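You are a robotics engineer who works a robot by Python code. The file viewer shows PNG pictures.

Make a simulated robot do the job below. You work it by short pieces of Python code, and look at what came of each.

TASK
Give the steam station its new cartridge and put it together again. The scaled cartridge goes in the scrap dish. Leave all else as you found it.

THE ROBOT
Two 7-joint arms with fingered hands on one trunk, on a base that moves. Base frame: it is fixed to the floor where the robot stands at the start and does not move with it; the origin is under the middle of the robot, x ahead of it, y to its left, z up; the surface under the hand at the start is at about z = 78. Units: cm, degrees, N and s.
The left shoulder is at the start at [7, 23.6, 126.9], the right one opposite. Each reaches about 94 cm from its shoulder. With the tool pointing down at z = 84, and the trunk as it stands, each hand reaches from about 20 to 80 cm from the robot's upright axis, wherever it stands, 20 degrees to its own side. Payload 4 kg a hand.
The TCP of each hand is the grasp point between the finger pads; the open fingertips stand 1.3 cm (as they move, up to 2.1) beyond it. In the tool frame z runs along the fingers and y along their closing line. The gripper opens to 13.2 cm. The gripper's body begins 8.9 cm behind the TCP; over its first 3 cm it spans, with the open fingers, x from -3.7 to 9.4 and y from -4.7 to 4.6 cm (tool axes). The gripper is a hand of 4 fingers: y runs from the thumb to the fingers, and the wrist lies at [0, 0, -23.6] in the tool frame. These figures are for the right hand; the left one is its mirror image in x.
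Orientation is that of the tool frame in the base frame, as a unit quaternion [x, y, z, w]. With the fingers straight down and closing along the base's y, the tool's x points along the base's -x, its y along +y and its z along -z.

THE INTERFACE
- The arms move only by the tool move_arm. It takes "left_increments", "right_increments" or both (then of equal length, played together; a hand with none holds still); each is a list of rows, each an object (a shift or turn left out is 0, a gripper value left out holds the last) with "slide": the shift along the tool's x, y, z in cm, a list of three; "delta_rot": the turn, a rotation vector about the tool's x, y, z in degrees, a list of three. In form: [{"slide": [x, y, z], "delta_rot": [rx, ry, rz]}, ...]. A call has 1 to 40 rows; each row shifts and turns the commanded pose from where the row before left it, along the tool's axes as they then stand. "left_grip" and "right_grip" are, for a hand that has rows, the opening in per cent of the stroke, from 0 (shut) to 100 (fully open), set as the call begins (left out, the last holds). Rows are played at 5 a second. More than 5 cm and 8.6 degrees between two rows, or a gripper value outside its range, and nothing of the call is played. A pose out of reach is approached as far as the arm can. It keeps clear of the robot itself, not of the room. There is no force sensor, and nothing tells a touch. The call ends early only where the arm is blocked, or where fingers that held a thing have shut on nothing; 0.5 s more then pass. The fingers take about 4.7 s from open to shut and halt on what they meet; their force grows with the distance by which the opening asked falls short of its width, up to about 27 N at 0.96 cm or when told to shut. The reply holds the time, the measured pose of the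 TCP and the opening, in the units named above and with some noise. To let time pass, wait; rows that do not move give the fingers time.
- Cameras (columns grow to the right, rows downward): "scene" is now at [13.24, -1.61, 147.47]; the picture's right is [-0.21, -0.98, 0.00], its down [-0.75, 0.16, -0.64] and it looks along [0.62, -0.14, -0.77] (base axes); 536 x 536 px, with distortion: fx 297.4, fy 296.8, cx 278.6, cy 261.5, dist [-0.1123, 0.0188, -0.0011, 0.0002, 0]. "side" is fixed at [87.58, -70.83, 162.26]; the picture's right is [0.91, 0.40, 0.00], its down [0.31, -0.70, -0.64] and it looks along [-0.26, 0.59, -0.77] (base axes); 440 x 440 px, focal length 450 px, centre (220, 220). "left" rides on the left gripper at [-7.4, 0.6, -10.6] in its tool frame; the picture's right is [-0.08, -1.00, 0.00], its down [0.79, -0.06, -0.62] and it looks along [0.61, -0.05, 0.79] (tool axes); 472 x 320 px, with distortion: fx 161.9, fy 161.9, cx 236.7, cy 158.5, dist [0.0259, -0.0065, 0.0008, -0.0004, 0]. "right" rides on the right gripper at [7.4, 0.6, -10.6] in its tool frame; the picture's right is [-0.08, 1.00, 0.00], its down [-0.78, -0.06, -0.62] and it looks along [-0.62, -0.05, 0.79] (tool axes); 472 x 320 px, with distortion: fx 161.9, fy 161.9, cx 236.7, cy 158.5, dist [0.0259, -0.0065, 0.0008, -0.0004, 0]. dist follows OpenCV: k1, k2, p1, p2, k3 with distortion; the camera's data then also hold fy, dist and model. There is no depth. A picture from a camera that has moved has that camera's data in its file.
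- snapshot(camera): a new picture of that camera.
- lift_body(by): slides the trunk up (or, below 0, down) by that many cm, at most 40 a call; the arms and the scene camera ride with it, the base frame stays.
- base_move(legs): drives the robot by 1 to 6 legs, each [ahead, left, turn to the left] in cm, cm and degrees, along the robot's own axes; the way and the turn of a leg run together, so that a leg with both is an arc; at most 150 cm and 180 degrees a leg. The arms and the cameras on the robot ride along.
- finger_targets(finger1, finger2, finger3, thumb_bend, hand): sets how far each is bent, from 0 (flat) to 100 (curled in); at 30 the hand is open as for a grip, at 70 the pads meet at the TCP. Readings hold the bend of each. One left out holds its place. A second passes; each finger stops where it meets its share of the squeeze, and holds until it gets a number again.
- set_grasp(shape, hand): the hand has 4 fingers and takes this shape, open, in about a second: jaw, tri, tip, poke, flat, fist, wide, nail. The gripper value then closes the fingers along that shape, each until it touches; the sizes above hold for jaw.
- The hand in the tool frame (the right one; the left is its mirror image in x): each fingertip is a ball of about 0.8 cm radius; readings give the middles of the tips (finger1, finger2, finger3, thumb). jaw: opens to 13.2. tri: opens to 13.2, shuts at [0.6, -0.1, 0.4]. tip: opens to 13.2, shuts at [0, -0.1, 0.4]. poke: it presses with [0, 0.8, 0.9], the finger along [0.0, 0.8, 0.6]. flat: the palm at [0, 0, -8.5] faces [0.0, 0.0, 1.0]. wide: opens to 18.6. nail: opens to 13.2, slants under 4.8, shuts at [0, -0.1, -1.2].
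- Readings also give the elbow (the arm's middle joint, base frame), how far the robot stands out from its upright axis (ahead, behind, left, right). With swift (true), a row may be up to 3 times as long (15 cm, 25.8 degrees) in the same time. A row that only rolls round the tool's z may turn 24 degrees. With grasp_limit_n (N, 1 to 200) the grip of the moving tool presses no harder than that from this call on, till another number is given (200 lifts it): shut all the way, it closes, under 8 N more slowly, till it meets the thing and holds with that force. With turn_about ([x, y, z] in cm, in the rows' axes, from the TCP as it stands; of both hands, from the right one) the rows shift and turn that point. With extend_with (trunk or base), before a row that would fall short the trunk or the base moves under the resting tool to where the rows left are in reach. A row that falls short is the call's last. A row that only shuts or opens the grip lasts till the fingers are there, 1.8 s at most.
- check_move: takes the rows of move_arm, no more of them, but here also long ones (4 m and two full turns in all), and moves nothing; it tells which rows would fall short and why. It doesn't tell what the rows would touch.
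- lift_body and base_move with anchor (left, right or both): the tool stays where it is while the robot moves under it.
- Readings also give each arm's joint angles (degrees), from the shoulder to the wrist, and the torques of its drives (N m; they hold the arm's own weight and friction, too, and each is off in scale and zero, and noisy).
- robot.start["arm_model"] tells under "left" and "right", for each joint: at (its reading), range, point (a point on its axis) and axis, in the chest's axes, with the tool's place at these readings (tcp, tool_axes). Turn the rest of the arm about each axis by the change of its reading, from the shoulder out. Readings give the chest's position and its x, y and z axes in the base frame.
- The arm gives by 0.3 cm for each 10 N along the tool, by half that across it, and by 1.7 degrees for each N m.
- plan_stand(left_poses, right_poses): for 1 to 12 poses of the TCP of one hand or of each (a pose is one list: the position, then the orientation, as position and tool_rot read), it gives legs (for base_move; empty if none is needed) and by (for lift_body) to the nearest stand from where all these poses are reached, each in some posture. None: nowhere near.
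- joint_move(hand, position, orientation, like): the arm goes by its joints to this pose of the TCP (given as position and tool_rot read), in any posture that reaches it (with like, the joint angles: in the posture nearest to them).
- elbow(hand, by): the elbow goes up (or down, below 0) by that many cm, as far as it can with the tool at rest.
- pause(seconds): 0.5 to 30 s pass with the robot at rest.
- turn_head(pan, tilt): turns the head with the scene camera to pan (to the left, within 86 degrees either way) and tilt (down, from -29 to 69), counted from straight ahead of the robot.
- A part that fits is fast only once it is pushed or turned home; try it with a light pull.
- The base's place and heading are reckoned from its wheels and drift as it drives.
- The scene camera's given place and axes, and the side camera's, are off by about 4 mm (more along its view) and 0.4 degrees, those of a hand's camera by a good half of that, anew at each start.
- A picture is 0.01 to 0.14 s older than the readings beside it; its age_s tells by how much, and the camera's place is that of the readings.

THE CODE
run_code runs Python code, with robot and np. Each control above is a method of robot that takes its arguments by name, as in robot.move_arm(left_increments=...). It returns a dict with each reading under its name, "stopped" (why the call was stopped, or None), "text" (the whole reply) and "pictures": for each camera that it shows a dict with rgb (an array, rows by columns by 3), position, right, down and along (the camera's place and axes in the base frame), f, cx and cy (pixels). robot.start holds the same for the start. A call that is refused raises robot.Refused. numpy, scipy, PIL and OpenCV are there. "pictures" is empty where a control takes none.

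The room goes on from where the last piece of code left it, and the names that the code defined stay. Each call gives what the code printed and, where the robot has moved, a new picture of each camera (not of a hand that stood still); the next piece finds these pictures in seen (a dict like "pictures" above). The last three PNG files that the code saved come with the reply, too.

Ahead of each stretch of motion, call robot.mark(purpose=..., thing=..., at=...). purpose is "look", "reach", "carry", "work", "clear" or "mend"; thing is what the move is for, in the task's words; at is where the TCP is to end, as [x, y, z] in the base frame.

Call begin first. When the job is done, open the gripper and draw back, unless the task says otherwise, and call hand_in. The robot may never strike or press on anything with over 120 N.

Request:
begin()

```text
The code runs in /workdir/runs/start0.
clock: 0.0
left_position: [61.81, 26.53, 98.11]
left_tool_rot: [0.0, 1.0, 0.001, -0.001]
left_opening: 13.17
left_shape: jaw
left_bend: [30.0, 30.0, 30.0, 30.0]
left_fingertips: [[-2.38, 7.39, 0.47], [0.0, 7.4, 0.46], [2.26, 7.32, 0.5], [-0.02, -7.61, 0.42]]
left_joint angles: [109.5, 32.5, -120.3, 79.6, -73.6, 19.4, -134.4]
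left_joint torques: [24.45, -3.77, 6.04, -1.55, 0.14, 0.44, -0.01]
left_elbow: [36.73, 39.92, 135.68]
right_position: [55.7, -17.0, 101.34]
right_tool_rot: [-0.001, 1.0, 0.0, 0.0]
right_opening: 13.22
right_shape: jaw
right_bend: [30.0, 30.0, 30.0, 30.0]
right_fingertips: [[2.31, 7.45, 0.48], [-0.06, 7.42, 0.51], [-2.31, 7.44, 0.48], [-0.05, -7.5, 0.4]]
right_joint angles: [106.5, 31.2, -103.9, 94.2, -83.8, 13.5, 62.0]
right_joint torques: [18.5, -0.52, 8.36, -0.27, -0.14, 0.11, -0.06]
right_elbow: [36.97, -39.09, 135.15]
trunk travel left (down, up): [-74.9, 19.1]
robot x, y, heading: [0.19, -0.1, -0.1]
stands out: [71.8, 28.8, 48.4, 46.5]
chest position: [0.49, 0.01, 126.96]
chest axes: [[1.0, 0.0, -0.0043], [0.0, 1.0, -0.0002], [0.0043, 0.0002, 1.0]]
head pan, tilt: [-12.2, 50.0]
at 0 s; pictures: scene, right, left, side
```

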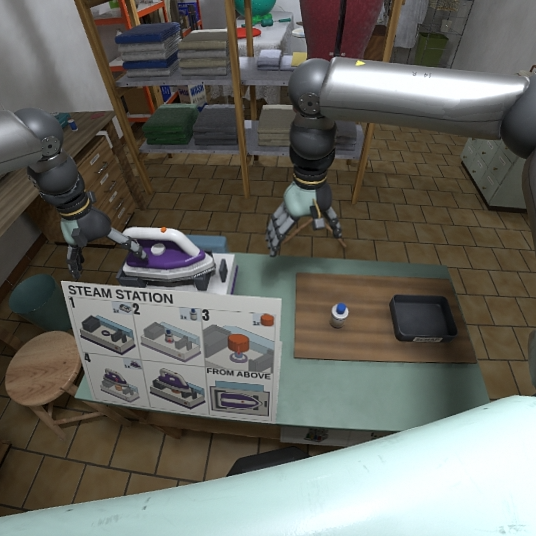

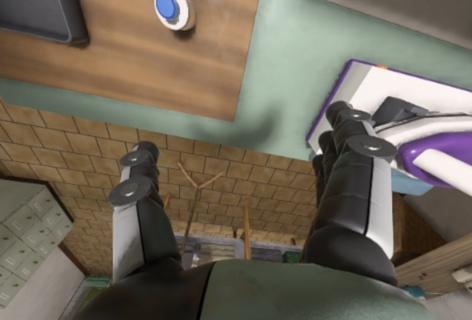

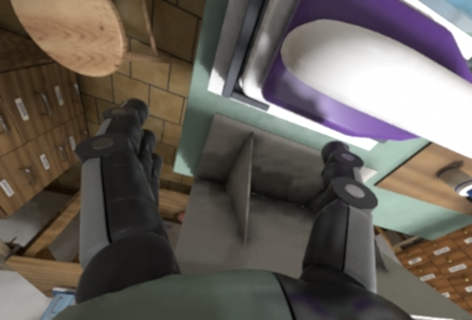

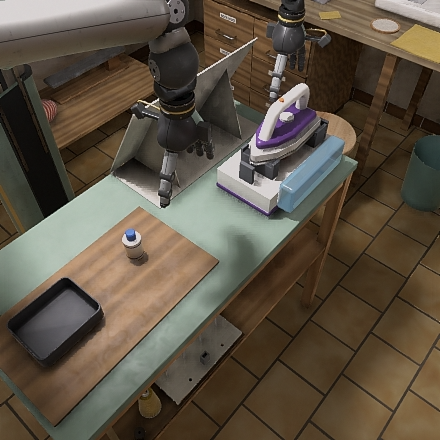

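```python
from PIL import Image
import cv2, json
P=robot.start['pictures']
def crop(p,box,s,name):
    im=Image.fromarray(p['rgb'] if isinstance(p,dict) else p).crop(box)
    im=im.resize((int(im.width*s),int(im.height*s)),Image.LANCZOS); im.save(name)
crop(P['scene'],(50,270,295,430),6,'a.png')
crop(P['side'],(200,70,370,230),6,'b.png')
crop(P['scene'],(100,210,260,310),7,'c.png')
print({k:v for k,v in robot.start.items() if k not in('pictures','text')})
print({k:v for k,v in P['scene'].items() if k!='rgb'})
```

```text
{'stopped': None, 'clock': 0.0, 'left_position': [61.81, 26.53, 98.11], 'left_tool_rot': [0.0, 1.0, 0.001, -0.001], 'left_opening': 13.17, 'left_shape': 'jaw', 'left_bend': [30.0, 30.0, 30.0, 30.0], 'left_fingertips': [[-2.38, 7.39, 0.47], [0.0, 7.4, 0.46], [2.26, 7.32, 0.5], [-0.02, -7.61, 0.42]], 'left_joint angles': [109.5, 32.5, -120.3, 79.6, -73.6, 19.4, -134.4], 'left_joint torques': [24.45, -3.77, 6.04, -1.55, 0.14, 0.44, -0.01], 'left_elbow': [36.73, 39.92, 135.68], 'right_position': [55.7, -17.0, 101.34], 'right_tool_rot': [-0.001, 1.0, 0.0, 0.0], 'right_opening': 13.22, 'right_shape': 'jaw', 'right_bend': [30.0, 30.0, 30.0, 30.0], 'right_fingertips': [[2.31, 7.45, 0.48], [-0.06, 7.42, 0.51], [-2.31, 7.44, 0.48], [-0.05, -7.5, 0.4]], 'right_joint angles': [106.5, 31.2, -103.9, 94.2, -83.8, 13.5, 62.0], 'right_joint torques': [18.5, -0.52, 8.36, -0.27, -0.14, 0.11, -0.06], 'right_elbow': [36.97, -39.09, 135.15], 'trunk travel left (down, up)': [-74.9, 19.1], 'robot x, y, heading': [0.19, -0.1, -0.1], 'stands out': [71.8, 28.8, 48.4, 46.5], 'chest position': [0.49, 0.01, 126.96], 'chest axes': [[1.0, 0.0, -0.0043], [0.0, 1.0, -0.0002], [0.0043, 0.0002, 1.0]], 'head pan, tilt': [-12.2, 50.0], 'arm_model': {'left': {'at': [109.48, 32.53, -120.29, 79.62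, -73.58, 19.4, -134.4], 'range': [[-66.0, 170.0], [-23.0, 147.0], [-147.0, 147.0], [2.0, 144.0], [-84.0, 84.0], [-115.0, 115.0], [-172.0, 172.0]], 'point': [[6.45, 16.2, 0.06], [6.45, 23.52, 0.06], [14.72, 29.12, 3.03], [35.93, 39.91, 8.95], [58.78, 24.63, 2.68], [60.69, 26.46, -4.71], [60.73, 26.46, -10.21]], 'axis': [[0.0, -1.0, -0.0002], [-0.3375, -0.0002, 0.9413], [-0.7937, -0.5376, -0.2847], [0.0362, 0.4254, -0.9043], [-0.6712, -0.66, -0.3374], [-0.6999, 0.7142, -0.0047], [-0.0072, -0.0005, 1.0]], 'slides': [False, False, False, False, False, False, False], 'tcp': [60.86, 26.47, -28.34], 'tool_axes': [[-1.0, -0.0003, -0.0072], [-0.0003, 1.0, 0.0005], [0.0072, 0.0005, -1.0]]}, 'right': {'at': [106.49, 31.24, -103.88, 94.18, -83.76, 13.46, 62.01], 'range': [[-66.0, 170.0], [-23.0, 147.0], [-147.0, 147.0], [2.0, 144.0], [-84.0, 84.0], [-115.0, 115.0], [-172.0, 172.0]], 'point': [[6.45, -16.26, 0.05], [6.45, -23.58, 0.05], [14.99, -28.99, 2.61], [36.63, -38.99, 8.33], [53.05, -16.18, 6.22], [54.72, -17.04, -1.4], [54.76, -17.04, -6.9]], 'axis': [[0.0, -1.0, -0.0002], [0.2879, 0.0002, -0.9577], [0.8188, -0.5187, 0.246], [-0.1603, 0.2049, 0.9656], [0.8568, -0.4568, 0.2392], [0.4697, 0.8828, 0.0033], [0.0074, -0.0002, -1.0]], 'slides': [False, False, False, False, False, False, False], 'tcp': [54.89, -17.04, -25.04], 'tool_axes': [[-1.0, 0.0004, -0.0074], [0.0004, 1.0, -0.0002], [0.0074, -0.0002, -1.0]]}}}
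{'position': array([ 13.24,  -1.61, 147.47]), 'right': array([-0.212 , -0.9773,  0.0012]), 'down': array([-0.7517,  0.1623, -0.6392]), 'along': array([ 0.6245, -0.1364, -0.769 ]), 'f': 297.4, 'cx': 278.6, 'cy': 261.5, 'fy': 296.8, 'dist': array([-0.1123,  0.0188, -0.0011,  0.0002,  0.    ]), 'model': 'radial', 'age_s': 0.109}
at 0 s; pictures: a.png, b.png, c.png
```

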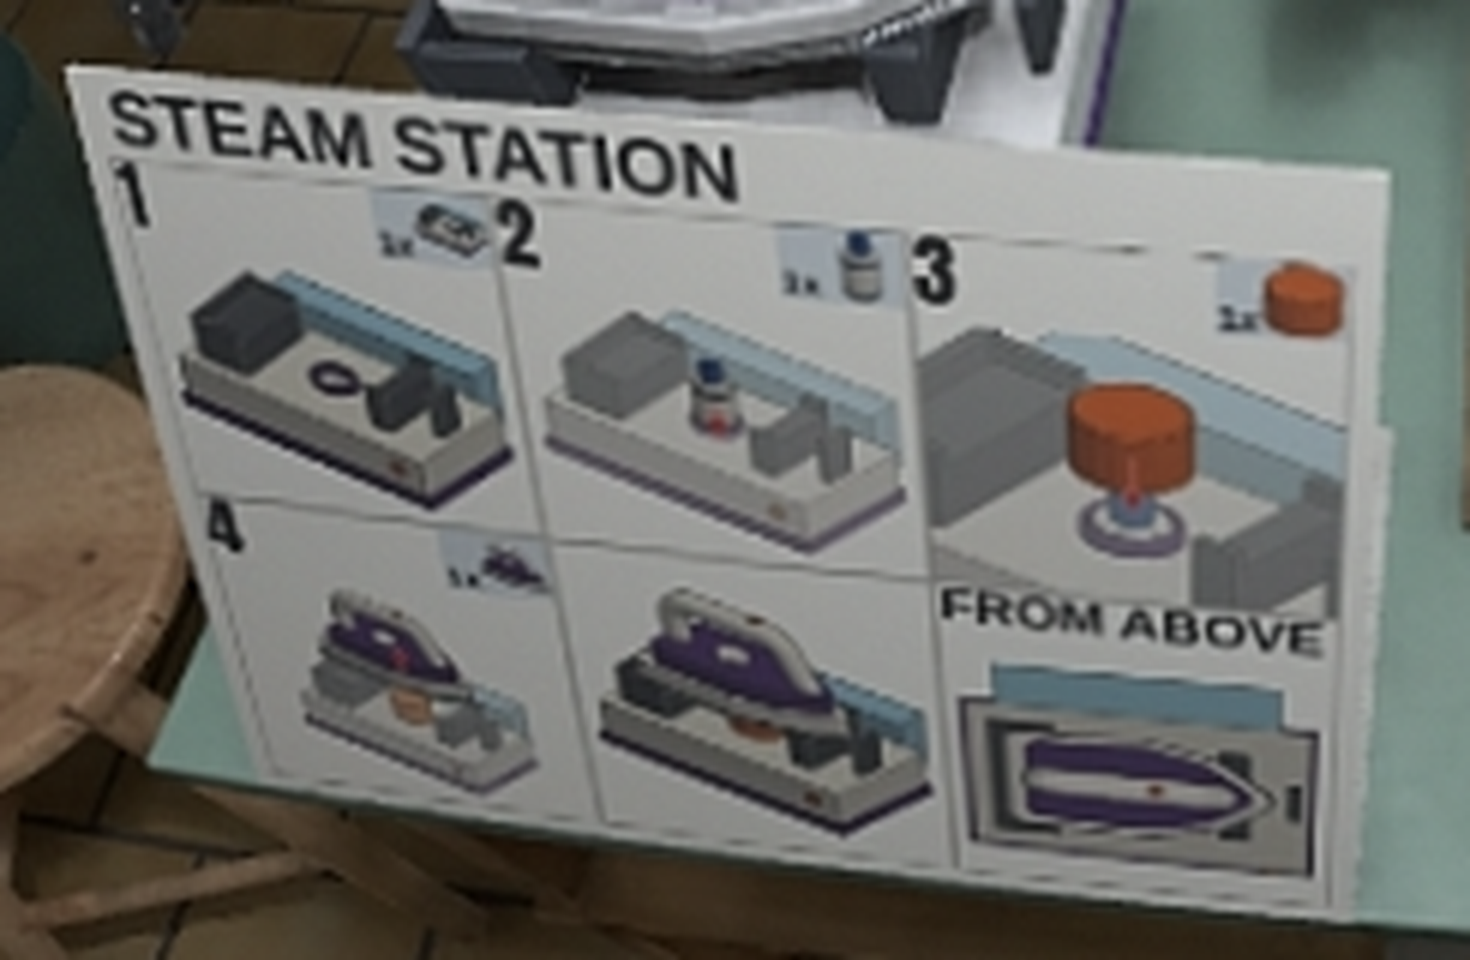

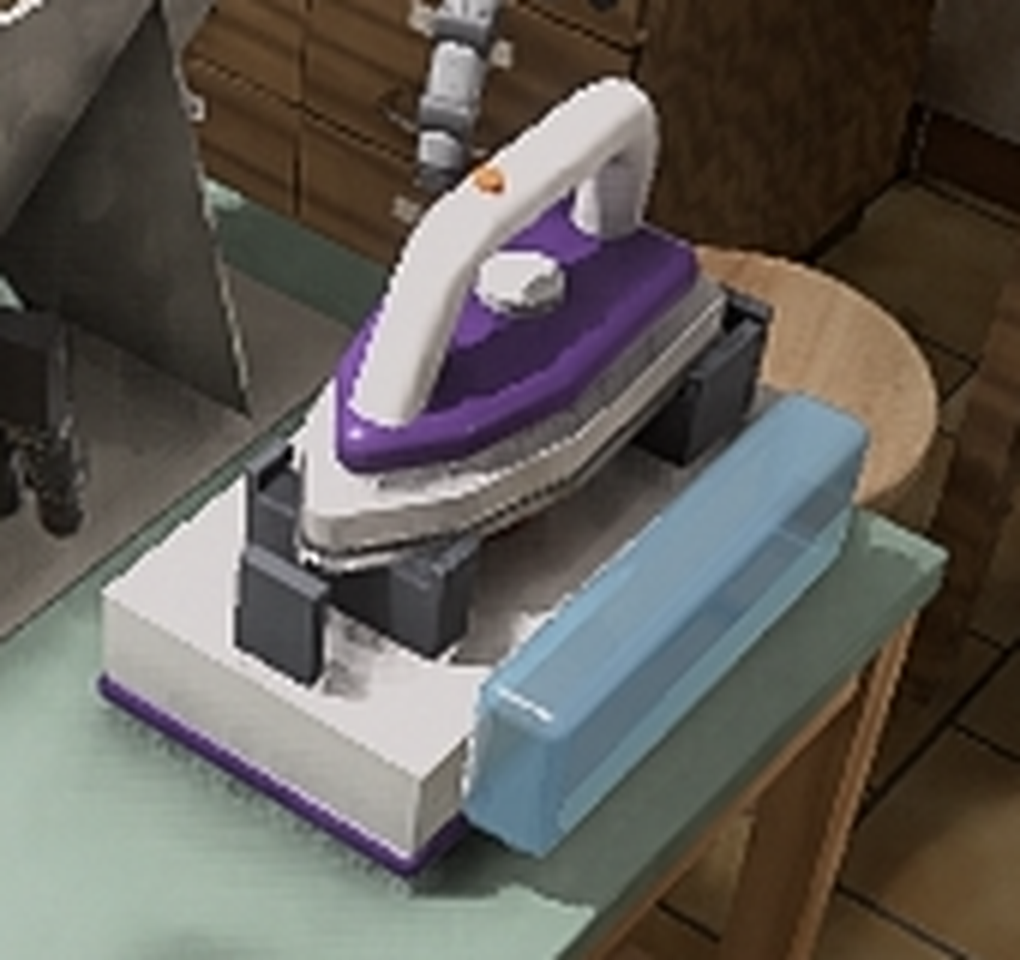

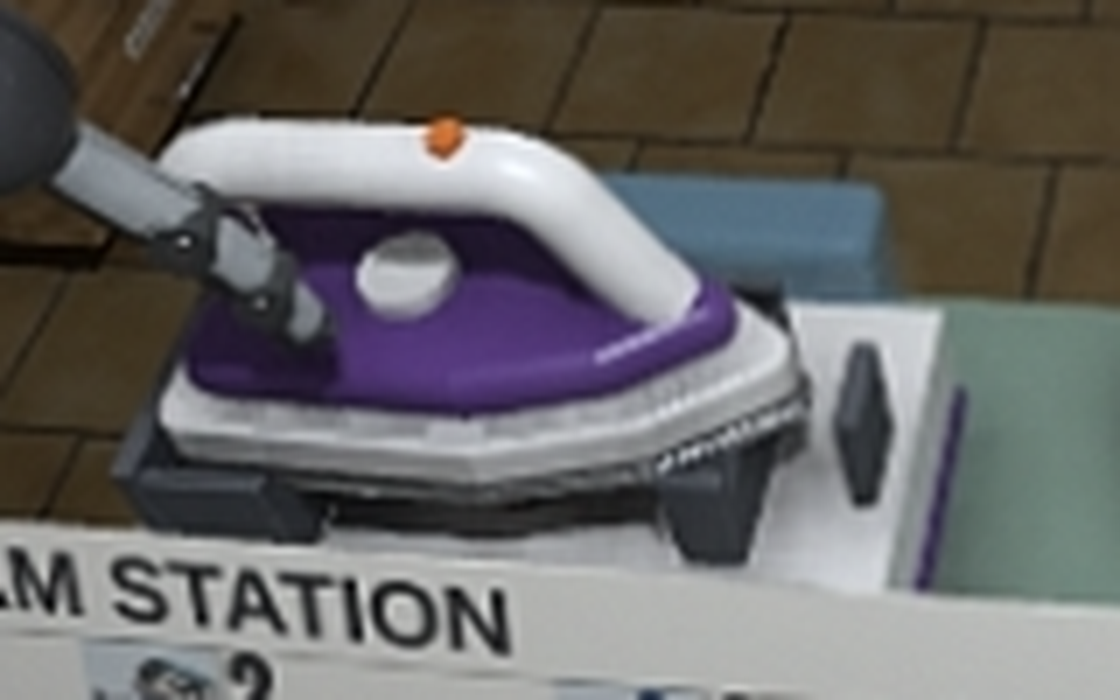

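```python
from scipy.spatial.transform import Rotation as Rot
def snap(cam,n=1):
    ps=[robot.snapshot(camera=cam)['pictures'][cam] for _ in range(n)]
    p=dict(ps[-1]); p['rgb']=np.mean([q['rgb'].astype(float) for q in ps],0).round().astype(np.uint8)
    for k in('position','right','down','along'): p[k]=np.mean([q[k] for q in ps],0)
    return p
def KD(p):
    return np.array([[p['f'],0,p['cx']],[0,p.get('fy',p['f']),p['cy']],[0,0,1.]]),np.array(p.get('dist',np.zeros(5)),float)
def ray(p,uv):
    K,D=KD(p)
    n=cv2.undistortPointsIter(np.array([[uv]],float),K,D,None,None,(3,50,1e-9))[0,0]
    d=n[0]*np.array(p['right'])+n[1]*np.array(p['down'])+np.array(p['along'])
    return np.array(p['position'],float),d/np.linalg.norm(d)
def atz(p,uv,z):
    o,d=ray(p,uv); return o+d*(z-o[2])/d[2]
def tri(*a):
    A=np.zeros((3,3));b=np.zeros(3);R=[ray(p,uv) for p,uv in a]
    for o,d in R:
        M=np.eye(3)-np.outer(d,d);A+=M;b+=M@o
    x=np.linalg.solve(A,b)
    return x.round(2),[round(float(np.linalg.norm(np.cross(x-o,d))),2) for o,d in R]
def proj(p,X):
    X=np.atleast_2d(np.array(X,float))-p['position'];K,D=KD(p)
    c=np.stack([X@np.array(p['right']),X@np.array(p['down']),X@np.array(p['along'])],1)
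    return cv2.projectPoints(c,np.zeros(3),np.zeros(3),K,D)[0][:,0]
from PIL import ImageDraw
def view(p,box,s,name,pts=None,grid=10,gamma=1.0,lines=None):
    a=p['rgb']
    if gamma!=1: a=(255*(a/255.)**gamma).astype(np.uint8)
    im=Image.fromarray(a).crop(box); im=im.resize((int(im.width*s),int(im.height*s)),Image.BICUBIC)
    d=ImageDraw.Draw(im)
    f=lambda u,v:((u+.5-box[0])*s,(v+.5-box[1])*s)
    if grid:
        for u in range(-(-box[0]//grid)*grid,box[2],grid):
            x,_=f(u,0); d.line([(x,0),(x,8)],fill=(255,255,0)); d.text((x+2,8),str(u),fill=(255,255,0))
            for v in range(-(-box[1]//grid)*grid,box[3],grid):
                x,y=f(u,v); d.ellipse([x-1,y-1,x+1,y+1],fill=(255,255,0))
        for v in range(-(-box[1]//grid)*grid,box[3],grid):
            _,y=f(0,v); d.line([(0,y),(8,y)],fill=(255,255,0)); d.text((10,y-5),str(v),fill=(255,255,0))
    if pts is not None:
        for u,v in proj(p,pts):
            x,y=f(u,v); d.ellipse([x-3,y-3,x+3,y+3],outline=(255,0,0))
    if lines is not None:
        for L in lines:
            d.line([f(u,v) for u,v in proj(p,L)],fill=(0,255,0))
    im.save(name)
np.set_printoptions(precision=2,suppress=True)
S0=snap('scene',6);D0=snap('side',6);L0=snap('left',4);R0=snap('right',4)
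view(L0,(0,0,472,320),3,'a.png',grid=20,gamma=.8)
view(R0,(0,0,472,320),3,'b.png',grid=20,gamma=.8)
view(S0,(55,275,290,425),6,'c.png',grid=0,gamma=.8)
```

```text
at 0 s; pictures: a.png, b.png, c.png
```

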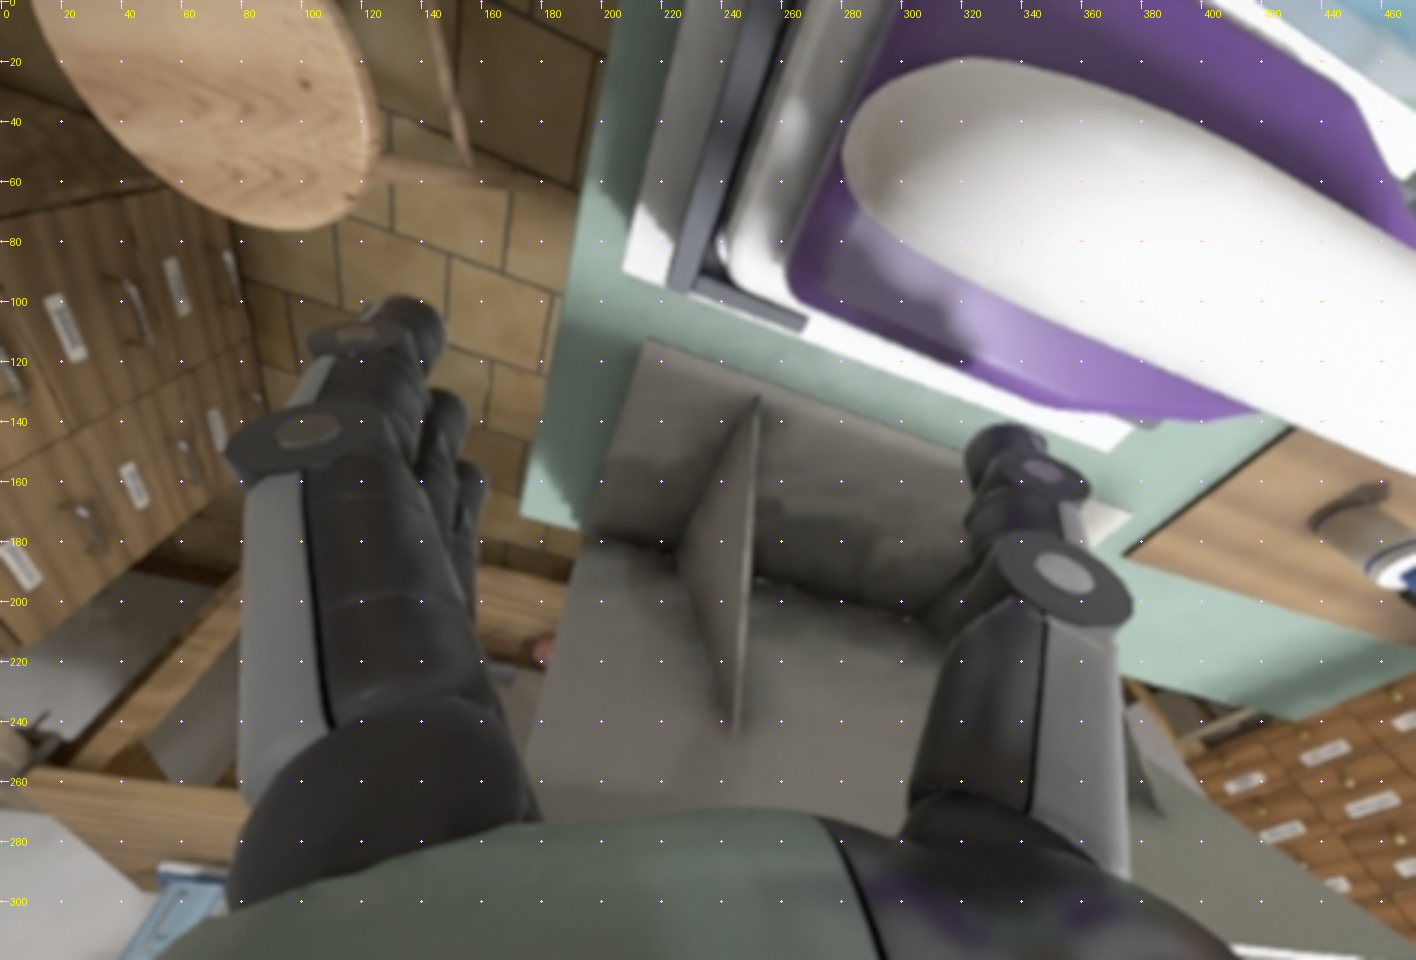

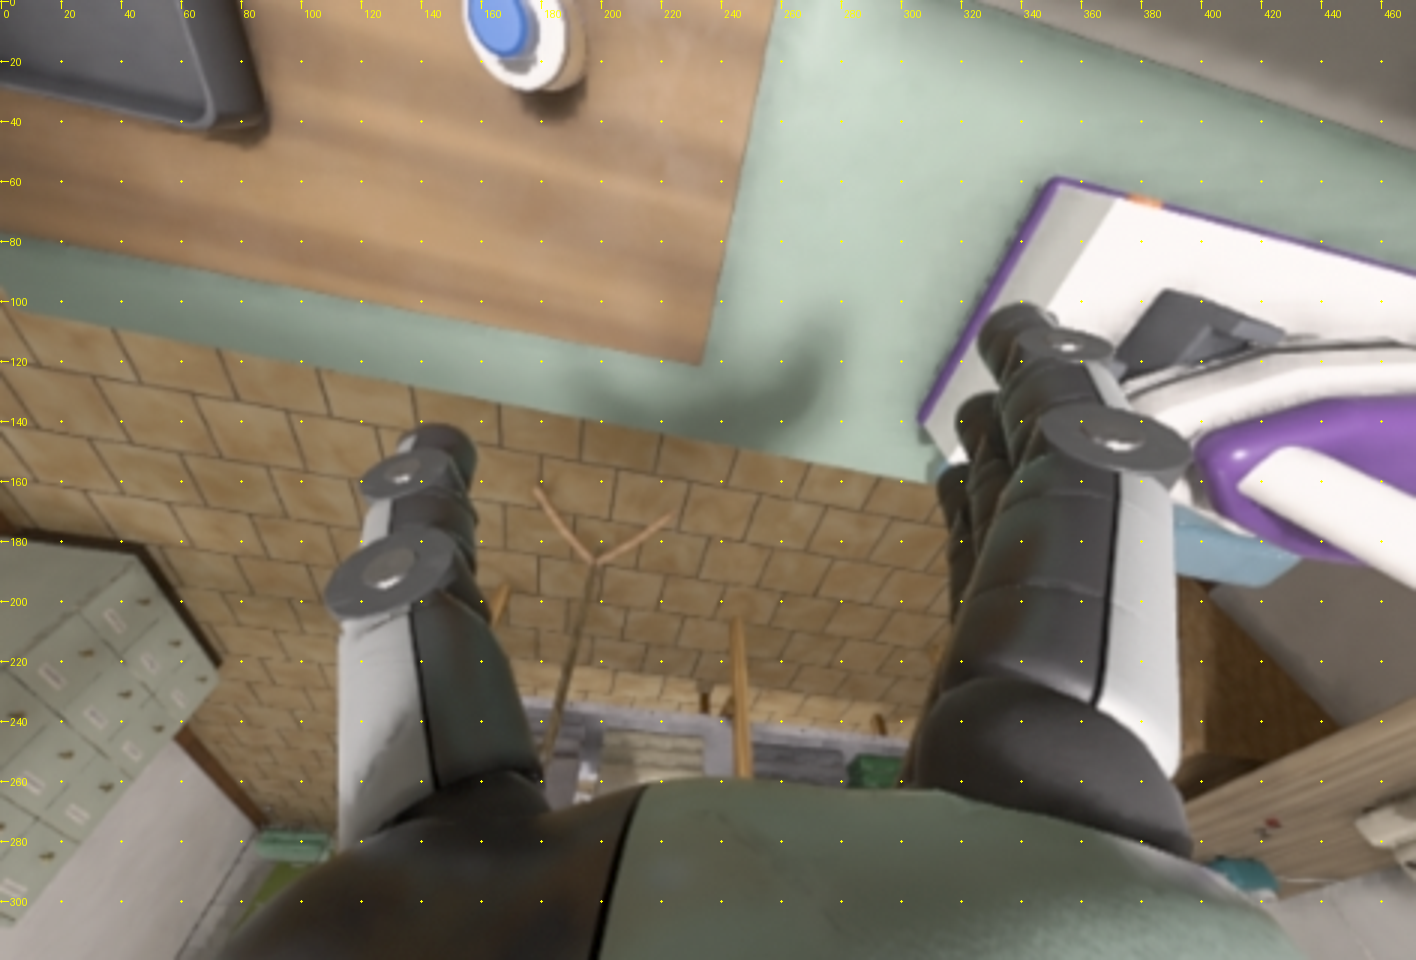

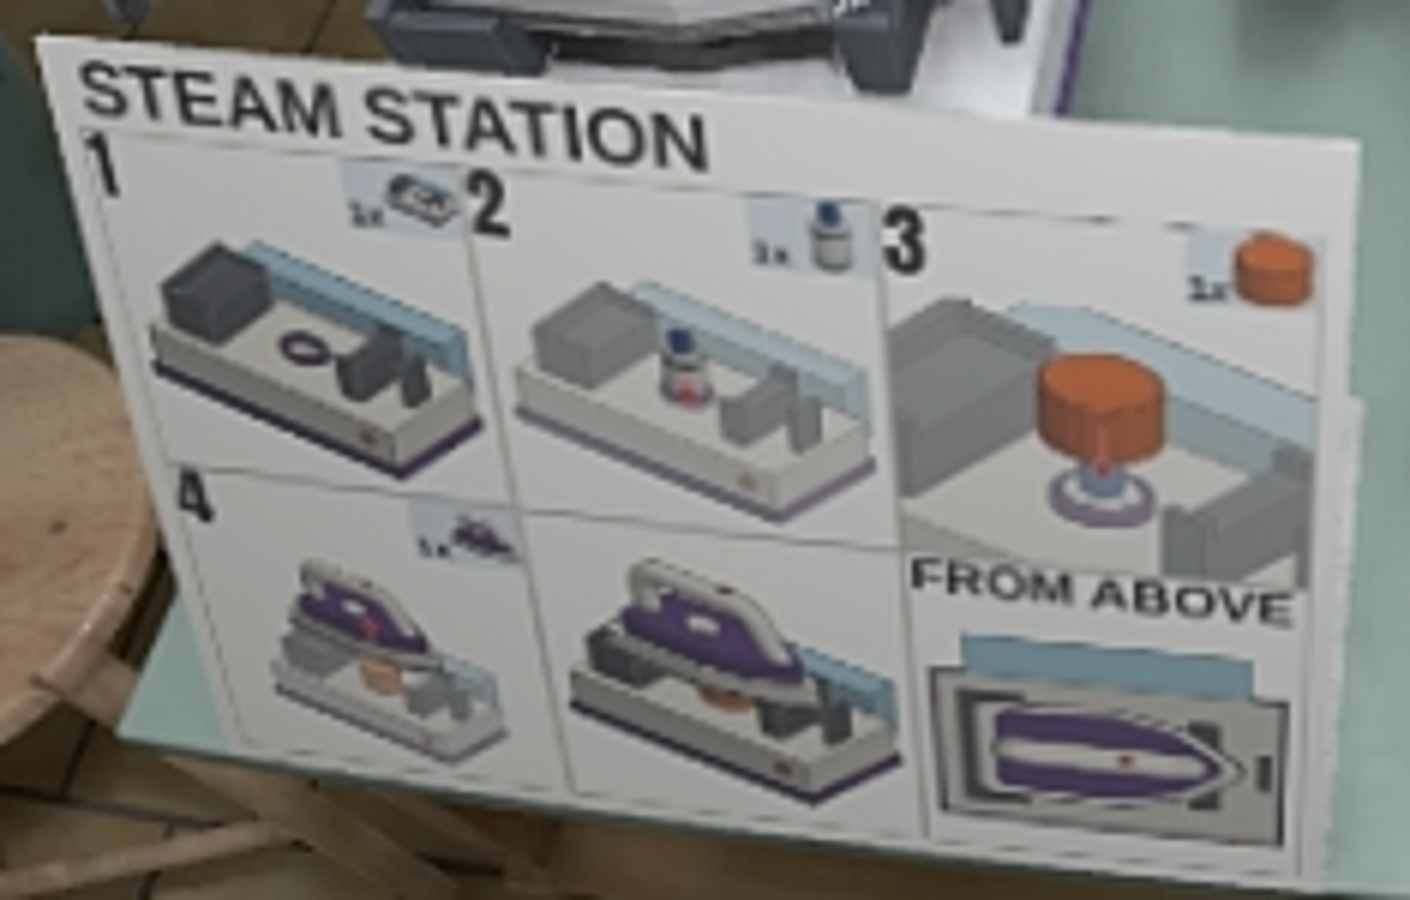

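```python
view(S0,(105,215,250,305),10,'a.png',gamma=.8)
view(D0,(205,75,360,225),8,'b.png',gamma=.8)
view(D0,(0,20,370,440),3,'c.png',grid=20,gamma=.8)
```

```text
at 0 s; pictures: a.png, b.png, c.png
```

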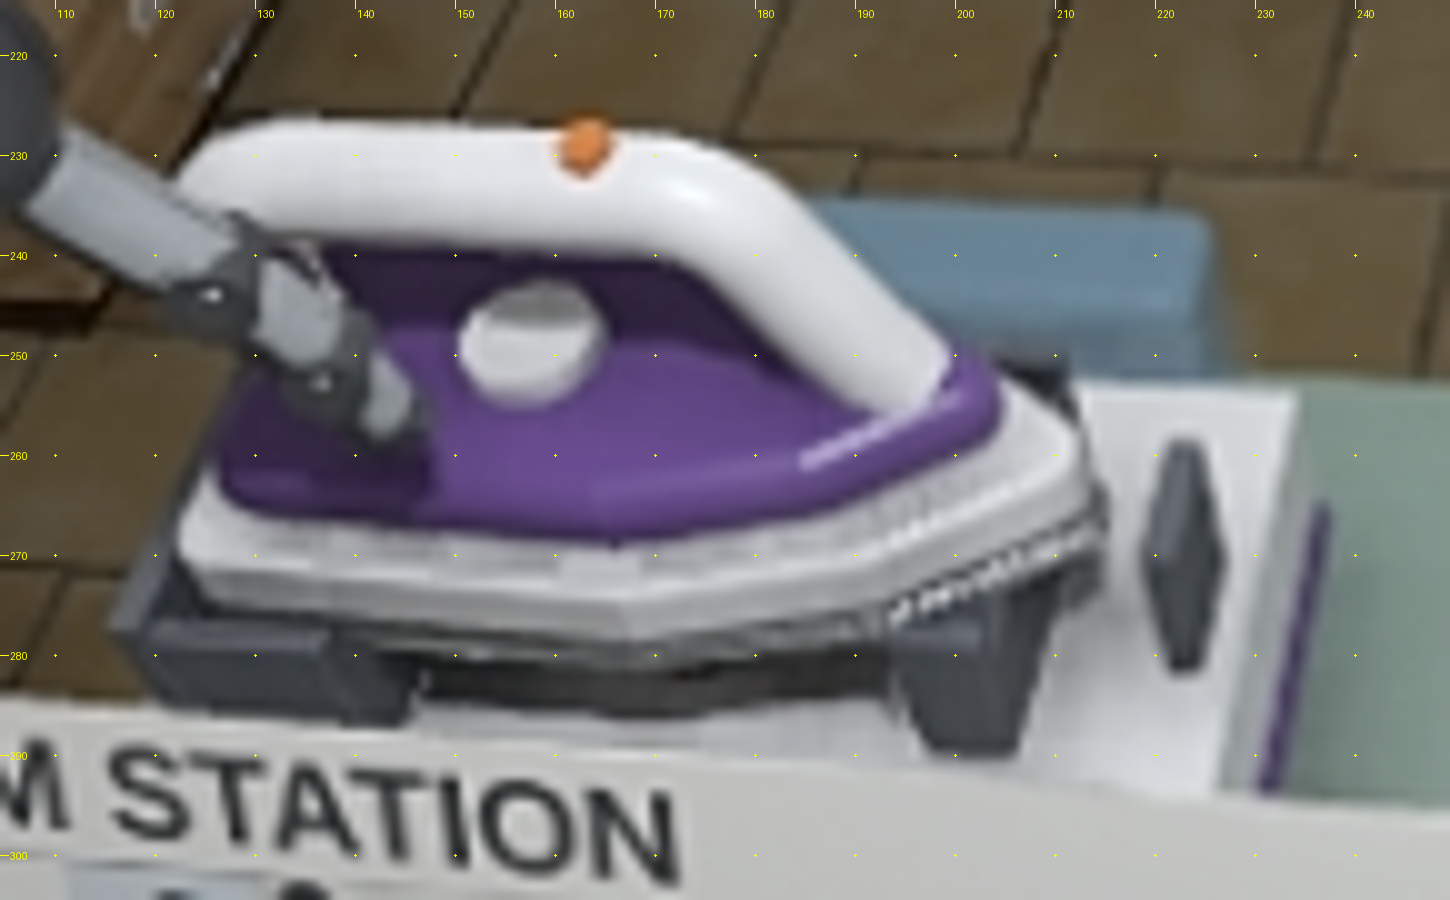

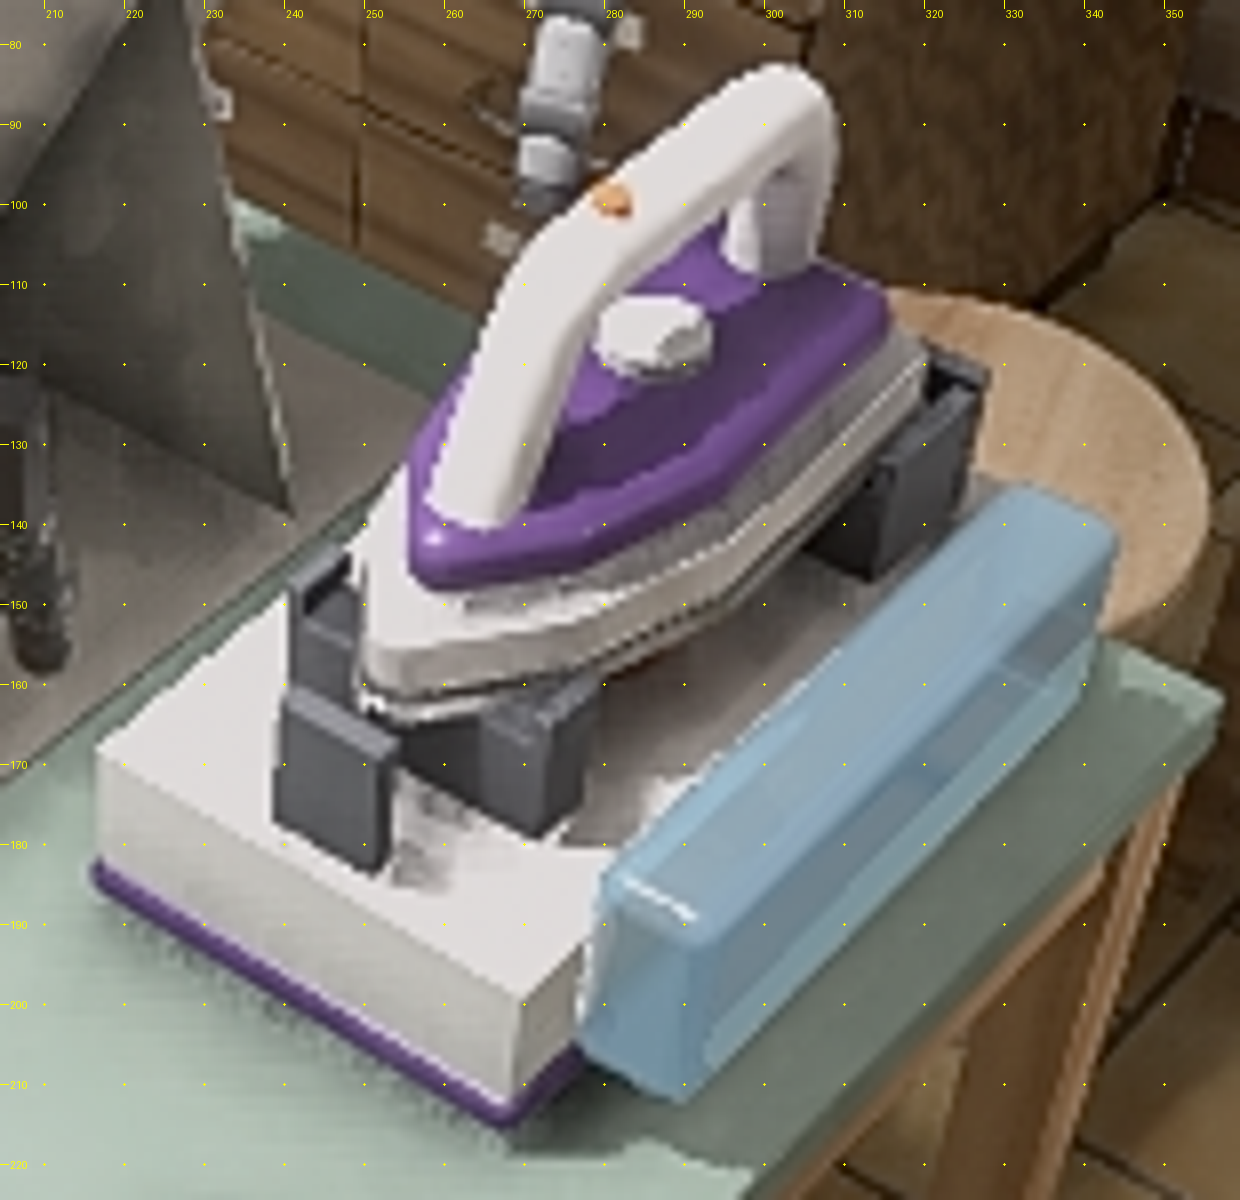

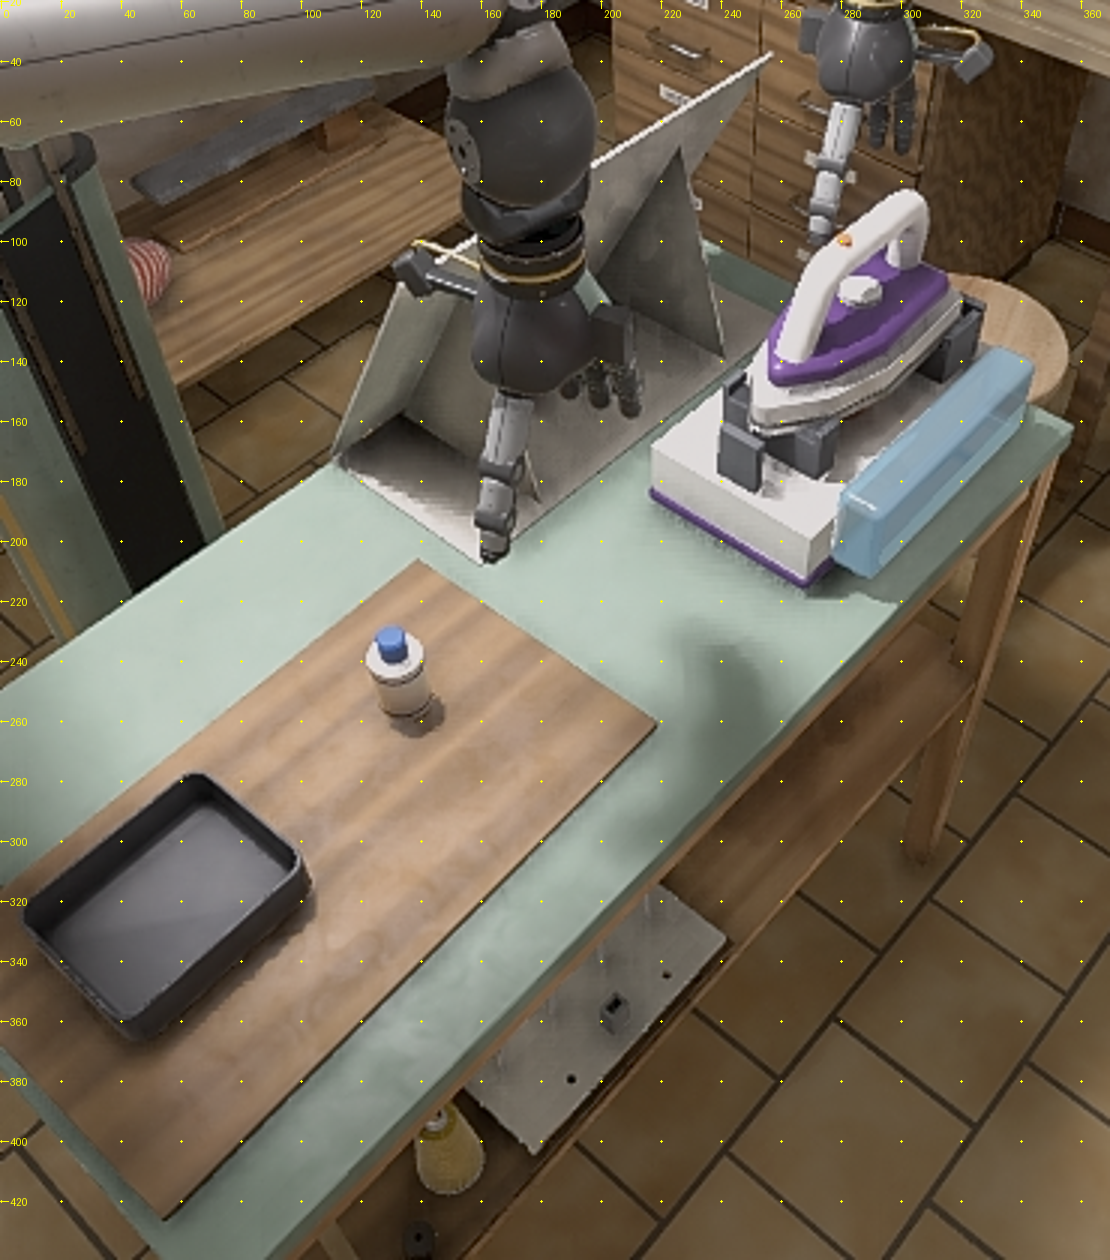

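```python
print('button',tri((S0,(163,228.5)),(D0,(281,99))))
print('dial',tri((S0,(157.5,248)),(D0,(286,115.5))))
print('base corner far right top',tri((S0,(234.3,254)),(D0,(269.5,198.7))))
print('base corner near right top',tri((R0,(372,66)),(D0,(216.5,168))))
print('base corner near right bottom',tri((R0,(351,58.5)),(D0,(215.7,184))))
print('base corner far right bottom',tri((R0,(305.5,139)),(D0,(268,215)),(S0,(237.5,264.5))))
print('iron nose purple',tri((S0,(203,253)),(D0,(257,144)),(R0,(401,149))))
print('board corner far left',tri((R0,(233.5,121)),(D0,(218.5,261)),(S0,(296.5,273))))
print('card top left',tri((S0,(61,281)),(D0,(257,37.5))))
print('card top right',tri((S0,(281.5,298.5)),(D0,(133,114))))
print('cart top',tri((S0,(341.5,307)),(D0,(130,231.5))))
for n,uv in dict(b1=(139,206),b2=(218.5,261),b3=(54,426),tfar=(357,162),tf2=(88,440),c1=(160,208),c2=(111,173),tn=(0,249)).items(): print(n,atz(D0,uv,78))
view(S0,(275,250,495,400),6,'a.png',gamma=.8)
view(D0,(110,220,160,270),16,'b.png',grid=5,gamma=.8)
view(S0,(320,295,360,335),20,'c.png',grid=5,gamma=.8)
```

```text
button (array([ 65.29,  13.62, 101.71]), [0.03, 0.03])
dial (array([66.13, 16.93, 95.09]), [0.0, 0.0])
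base corner far right top (array([69.36, -1.16, 84.88]), [0.0, 0.0])
base corner near right top (array([54.02,  2.62, 85.34]), [0.16, 0.16])
base corner near right bottom (array([53.76,  2.63, 79.66]), [0.13, 0.13])
base corner far right bottom (array([69.57, -1.69, 79.48]), [0.42, 0.16, 0.28])
iron nose purple (array([63.21,  5.87, 93.4 ]), [0.49, 0.37, 0.66])
board corner far left (array([ 63.84, -18.14,  78.58]), [0.17, 0.06, 0.12])
card top left (array([ 52.21,  32.14, 104.4 ]), [0.04, 0.04])
card top right (array([ 39.94,  -7.93, 104.62]), [0.03, 0.03])
cart top (array([ 45.7 , -23.95,  86.74]), [0.06, 0.06])
b1 [ 38.7  -10.53  78.  ]
b2 [ 63.69 -17.7   78.  ]
b3 [ 51.48 -61.66  78.  ]
tfar [84.98 27.56 78.  ]
tf2 [ 58.29 -61.15  78.  ]
c1 [43.83 -8.99 78.  ]
c2 [25.83 -3.33 78.  ]
tn [ 16.07 -35.11  78.  ]
at 0 s; pictures: a.png, b.png, c.png
```

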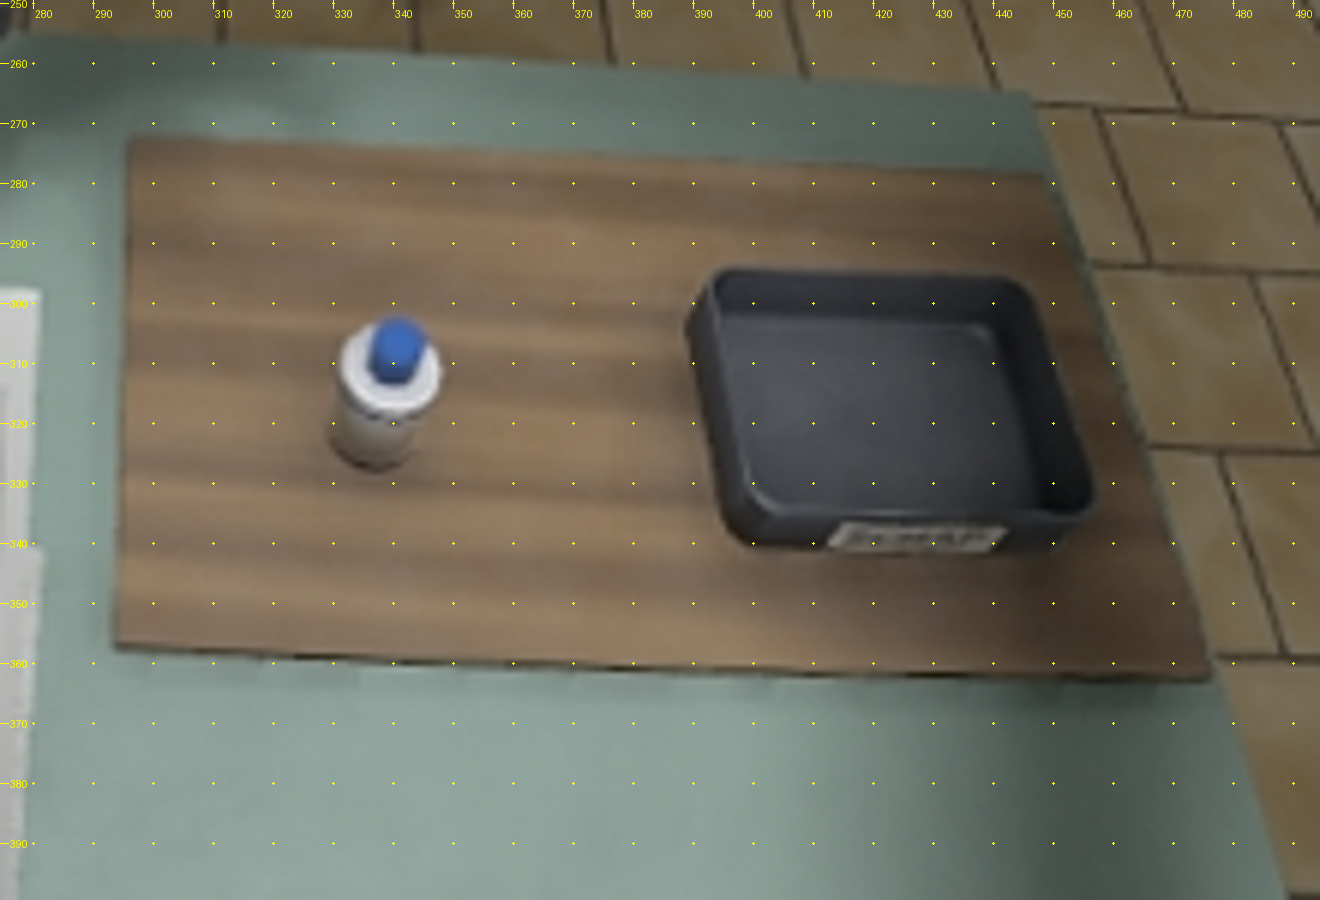

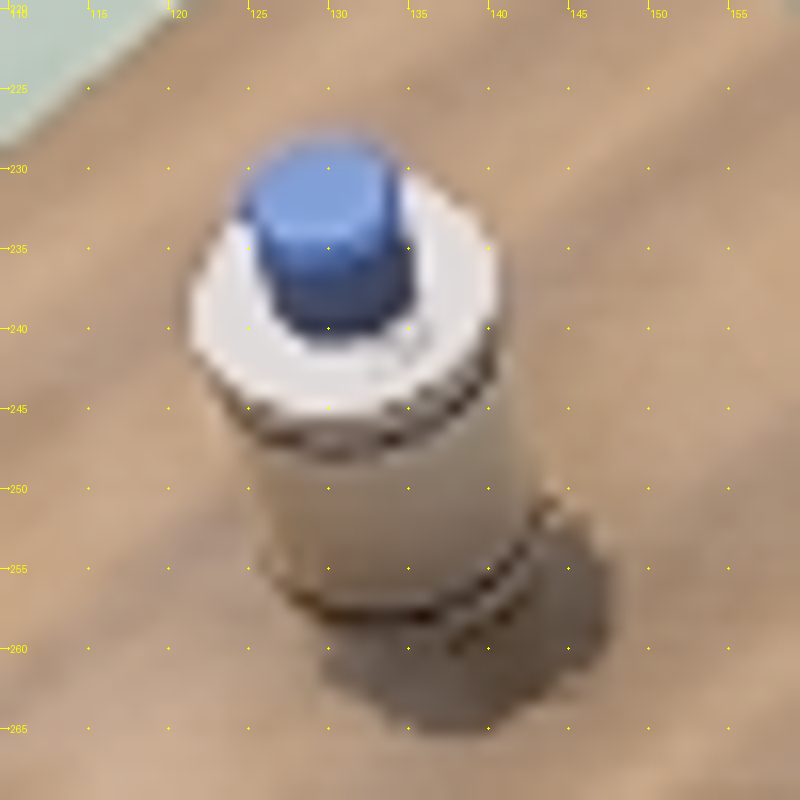

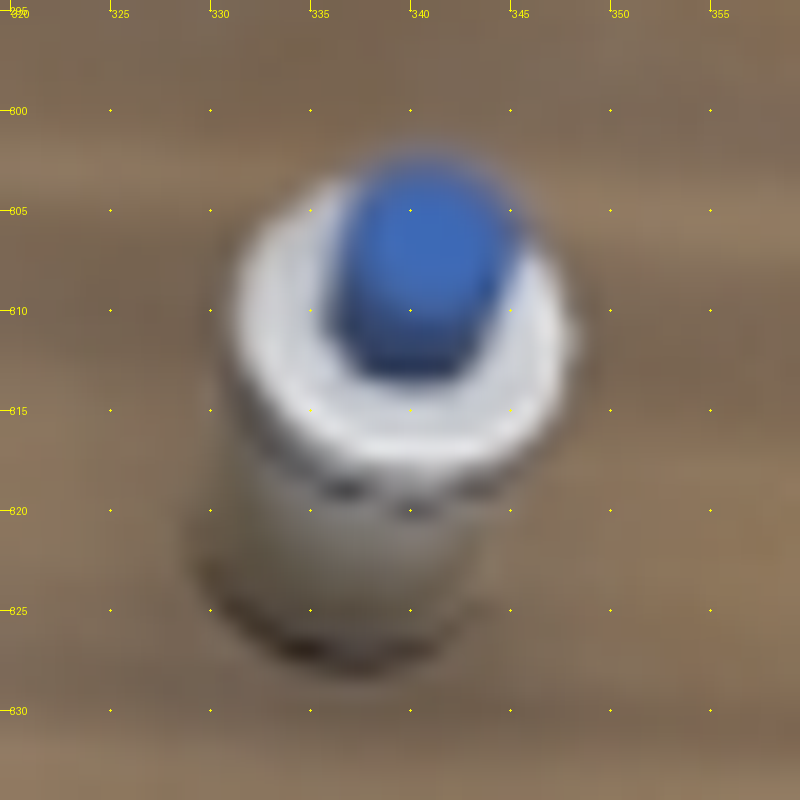

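```python
from scipy.optimize import least_squares
def linedist(p,uv,a,dv):
    o,d=ray(p,uv); n=np.cross(d,dv); n/=np.linalg.norm(n); return abs((a-o)@n)
sil=[(S0,(140,226.5)),(S0,(155,227)),(S0,(168,227.4)),(S0,(142,238.8)),(S0,(155,239.5)),(S0,(168,240.2)),
(D0,(285,93.3)),(D0,(292,87.5)),(D0,(286,107)),(D0,(294,100.5)),
(L0,(400,42)),(L0,(440,63)),(L0,(470,82)),(L0,(360,113)),(L0,(400,129.5)),(L0,(460,154))]
def res(q):
    a=np.array([q[0],17,q[1]]);dv=np.array([np.sin(q[2]),np.cos(q[2]),0])
    return [linedist(p,uv,a,dv)-q[3] for p,uv in sil]
r=least_squares(res,[66.2,100,.26,1.4]);print(r.x,np.degrees(r.x[2]),r.fun)
a=atz(R0,(372,66),85.1);b=atz(R0,(471,92.5),85.1);print(a,b,np.degrees(np.arctan2(*(b-a)[:2])))
a=atz(L0,(207,90),85.1);b=atz(L0,(369,150),85.1);print(a,b,np.degrees(np.arctan2(*(a-b)[:2])))
print('heel near corner block',tri((S0,(115.5,277)),(L0,(222,95))))
print('heel iron near corner',tri((S0,(123,269)),(L0,(244,92))))
print('nose',tri((S0,(212,259)),(D0,(252,155))))
print('nose stop top',tri((S0,(222.5,265)),(D0,(246.5,164.5))))
print('tank top right far',tri((S0,(225,236)),(D0,(293,190))))
print('dish',tri((S0,(394,294.5)),(D0,(100,305))),tri((S0,(444,296.5)),(D0,(42,359))),tri((S0,(455,334)),(D0,(8,324))),tri((S0,(401,334)),(D0,(64,277))))
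for z in(0,20,30): print('base front',atz(S0,(295,448),z),atz(S0,(238,458),z))
print('table near',atz(S0,(75,397),78),atz(S0,(280,424),78),atz(S0,(390,431),78))
def Rdown(yaw): return Rot.from_euler('z',yaw,degrees=True)*Rot.from_quat([0,1,0,0])
def pose(p,R): return [float(x) for x in p]+[float(x) for x in R.as_quat()]
Rg=Rdown(75)
print(robot.plan_stand(left_poses=[pose([66.3,17.5,99.5],Rg),pose([66.3,17.5,108],Rg),pose([70,50,106],Rg)],right_poses=[pose([65.5,15,86],Rg),pose([65.5,15,102],Rg),pose([45.7,-24,85],Rg),pose([41,-44,86],Rg)])['text'])
view(S0,(0,320,420,536),3.5,'a.png',grid=20,gamma=.6)
```

```text
[ 66.51 100.16   0.31   1.4 ] 17.7078564393975 [-0.27 -0.17 -0.08  0.28  0.23  0.19  0.14  0.25 -0.3  -0.37  0.22  0.34
  0.38 -0.14 -0.24 -0.45]
[54.01  2.6  85.1 ] [59.03 19.46 85.1 ] 16.593203576714924
[62.46 30.63 85.1 ] [54.5   2.59 85.1 ] 15.855299368042072
heel near corner block (array([63.4 , 28.52, 90.23]), [0.31, 0.31])
heel iron near corner (array([64.33, 26.2 , 91.71]), [0.28, 0.28])
nose (array([62.61,  4.27, 91.69]), [0.18, 0.18])
nose stop top (array([61.91,  2.22, 89.93]), [0.1, 0.1])
tank top right far (array([74.02,  0.67, 87.94]), [0.1, 0.1])
dish (array([ 48.03, -40.11,  83.24]), [0.02, 0.02]) (array([ 44.46, -53.59,  82.88]), [0.07, 0.07]) (array([ 33.96, -50.52,  82.73]), [0.11, 0.11]) (array([ 37.3 , -37.25,  82.62]), [0.15, 0.15])
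base front [ 27.63 -12.23   0.  ] [28.81 12.74  0.  ]
base front [ 25.68 -10.79  20.  ] [26.7 10.8 20. ]
base front [ 24.7  -10.07  30.  ] [25.65  9.82 30.  ]
table near [39.35 41.26 78.  ] [25.3  -4.61 78.  ] [ 18.41 -27.2   78.  ]
legs: [[15.0, 7.5, 0.0]]
by: 0.0
at 0 s; pictures: scene, side, a.png
```

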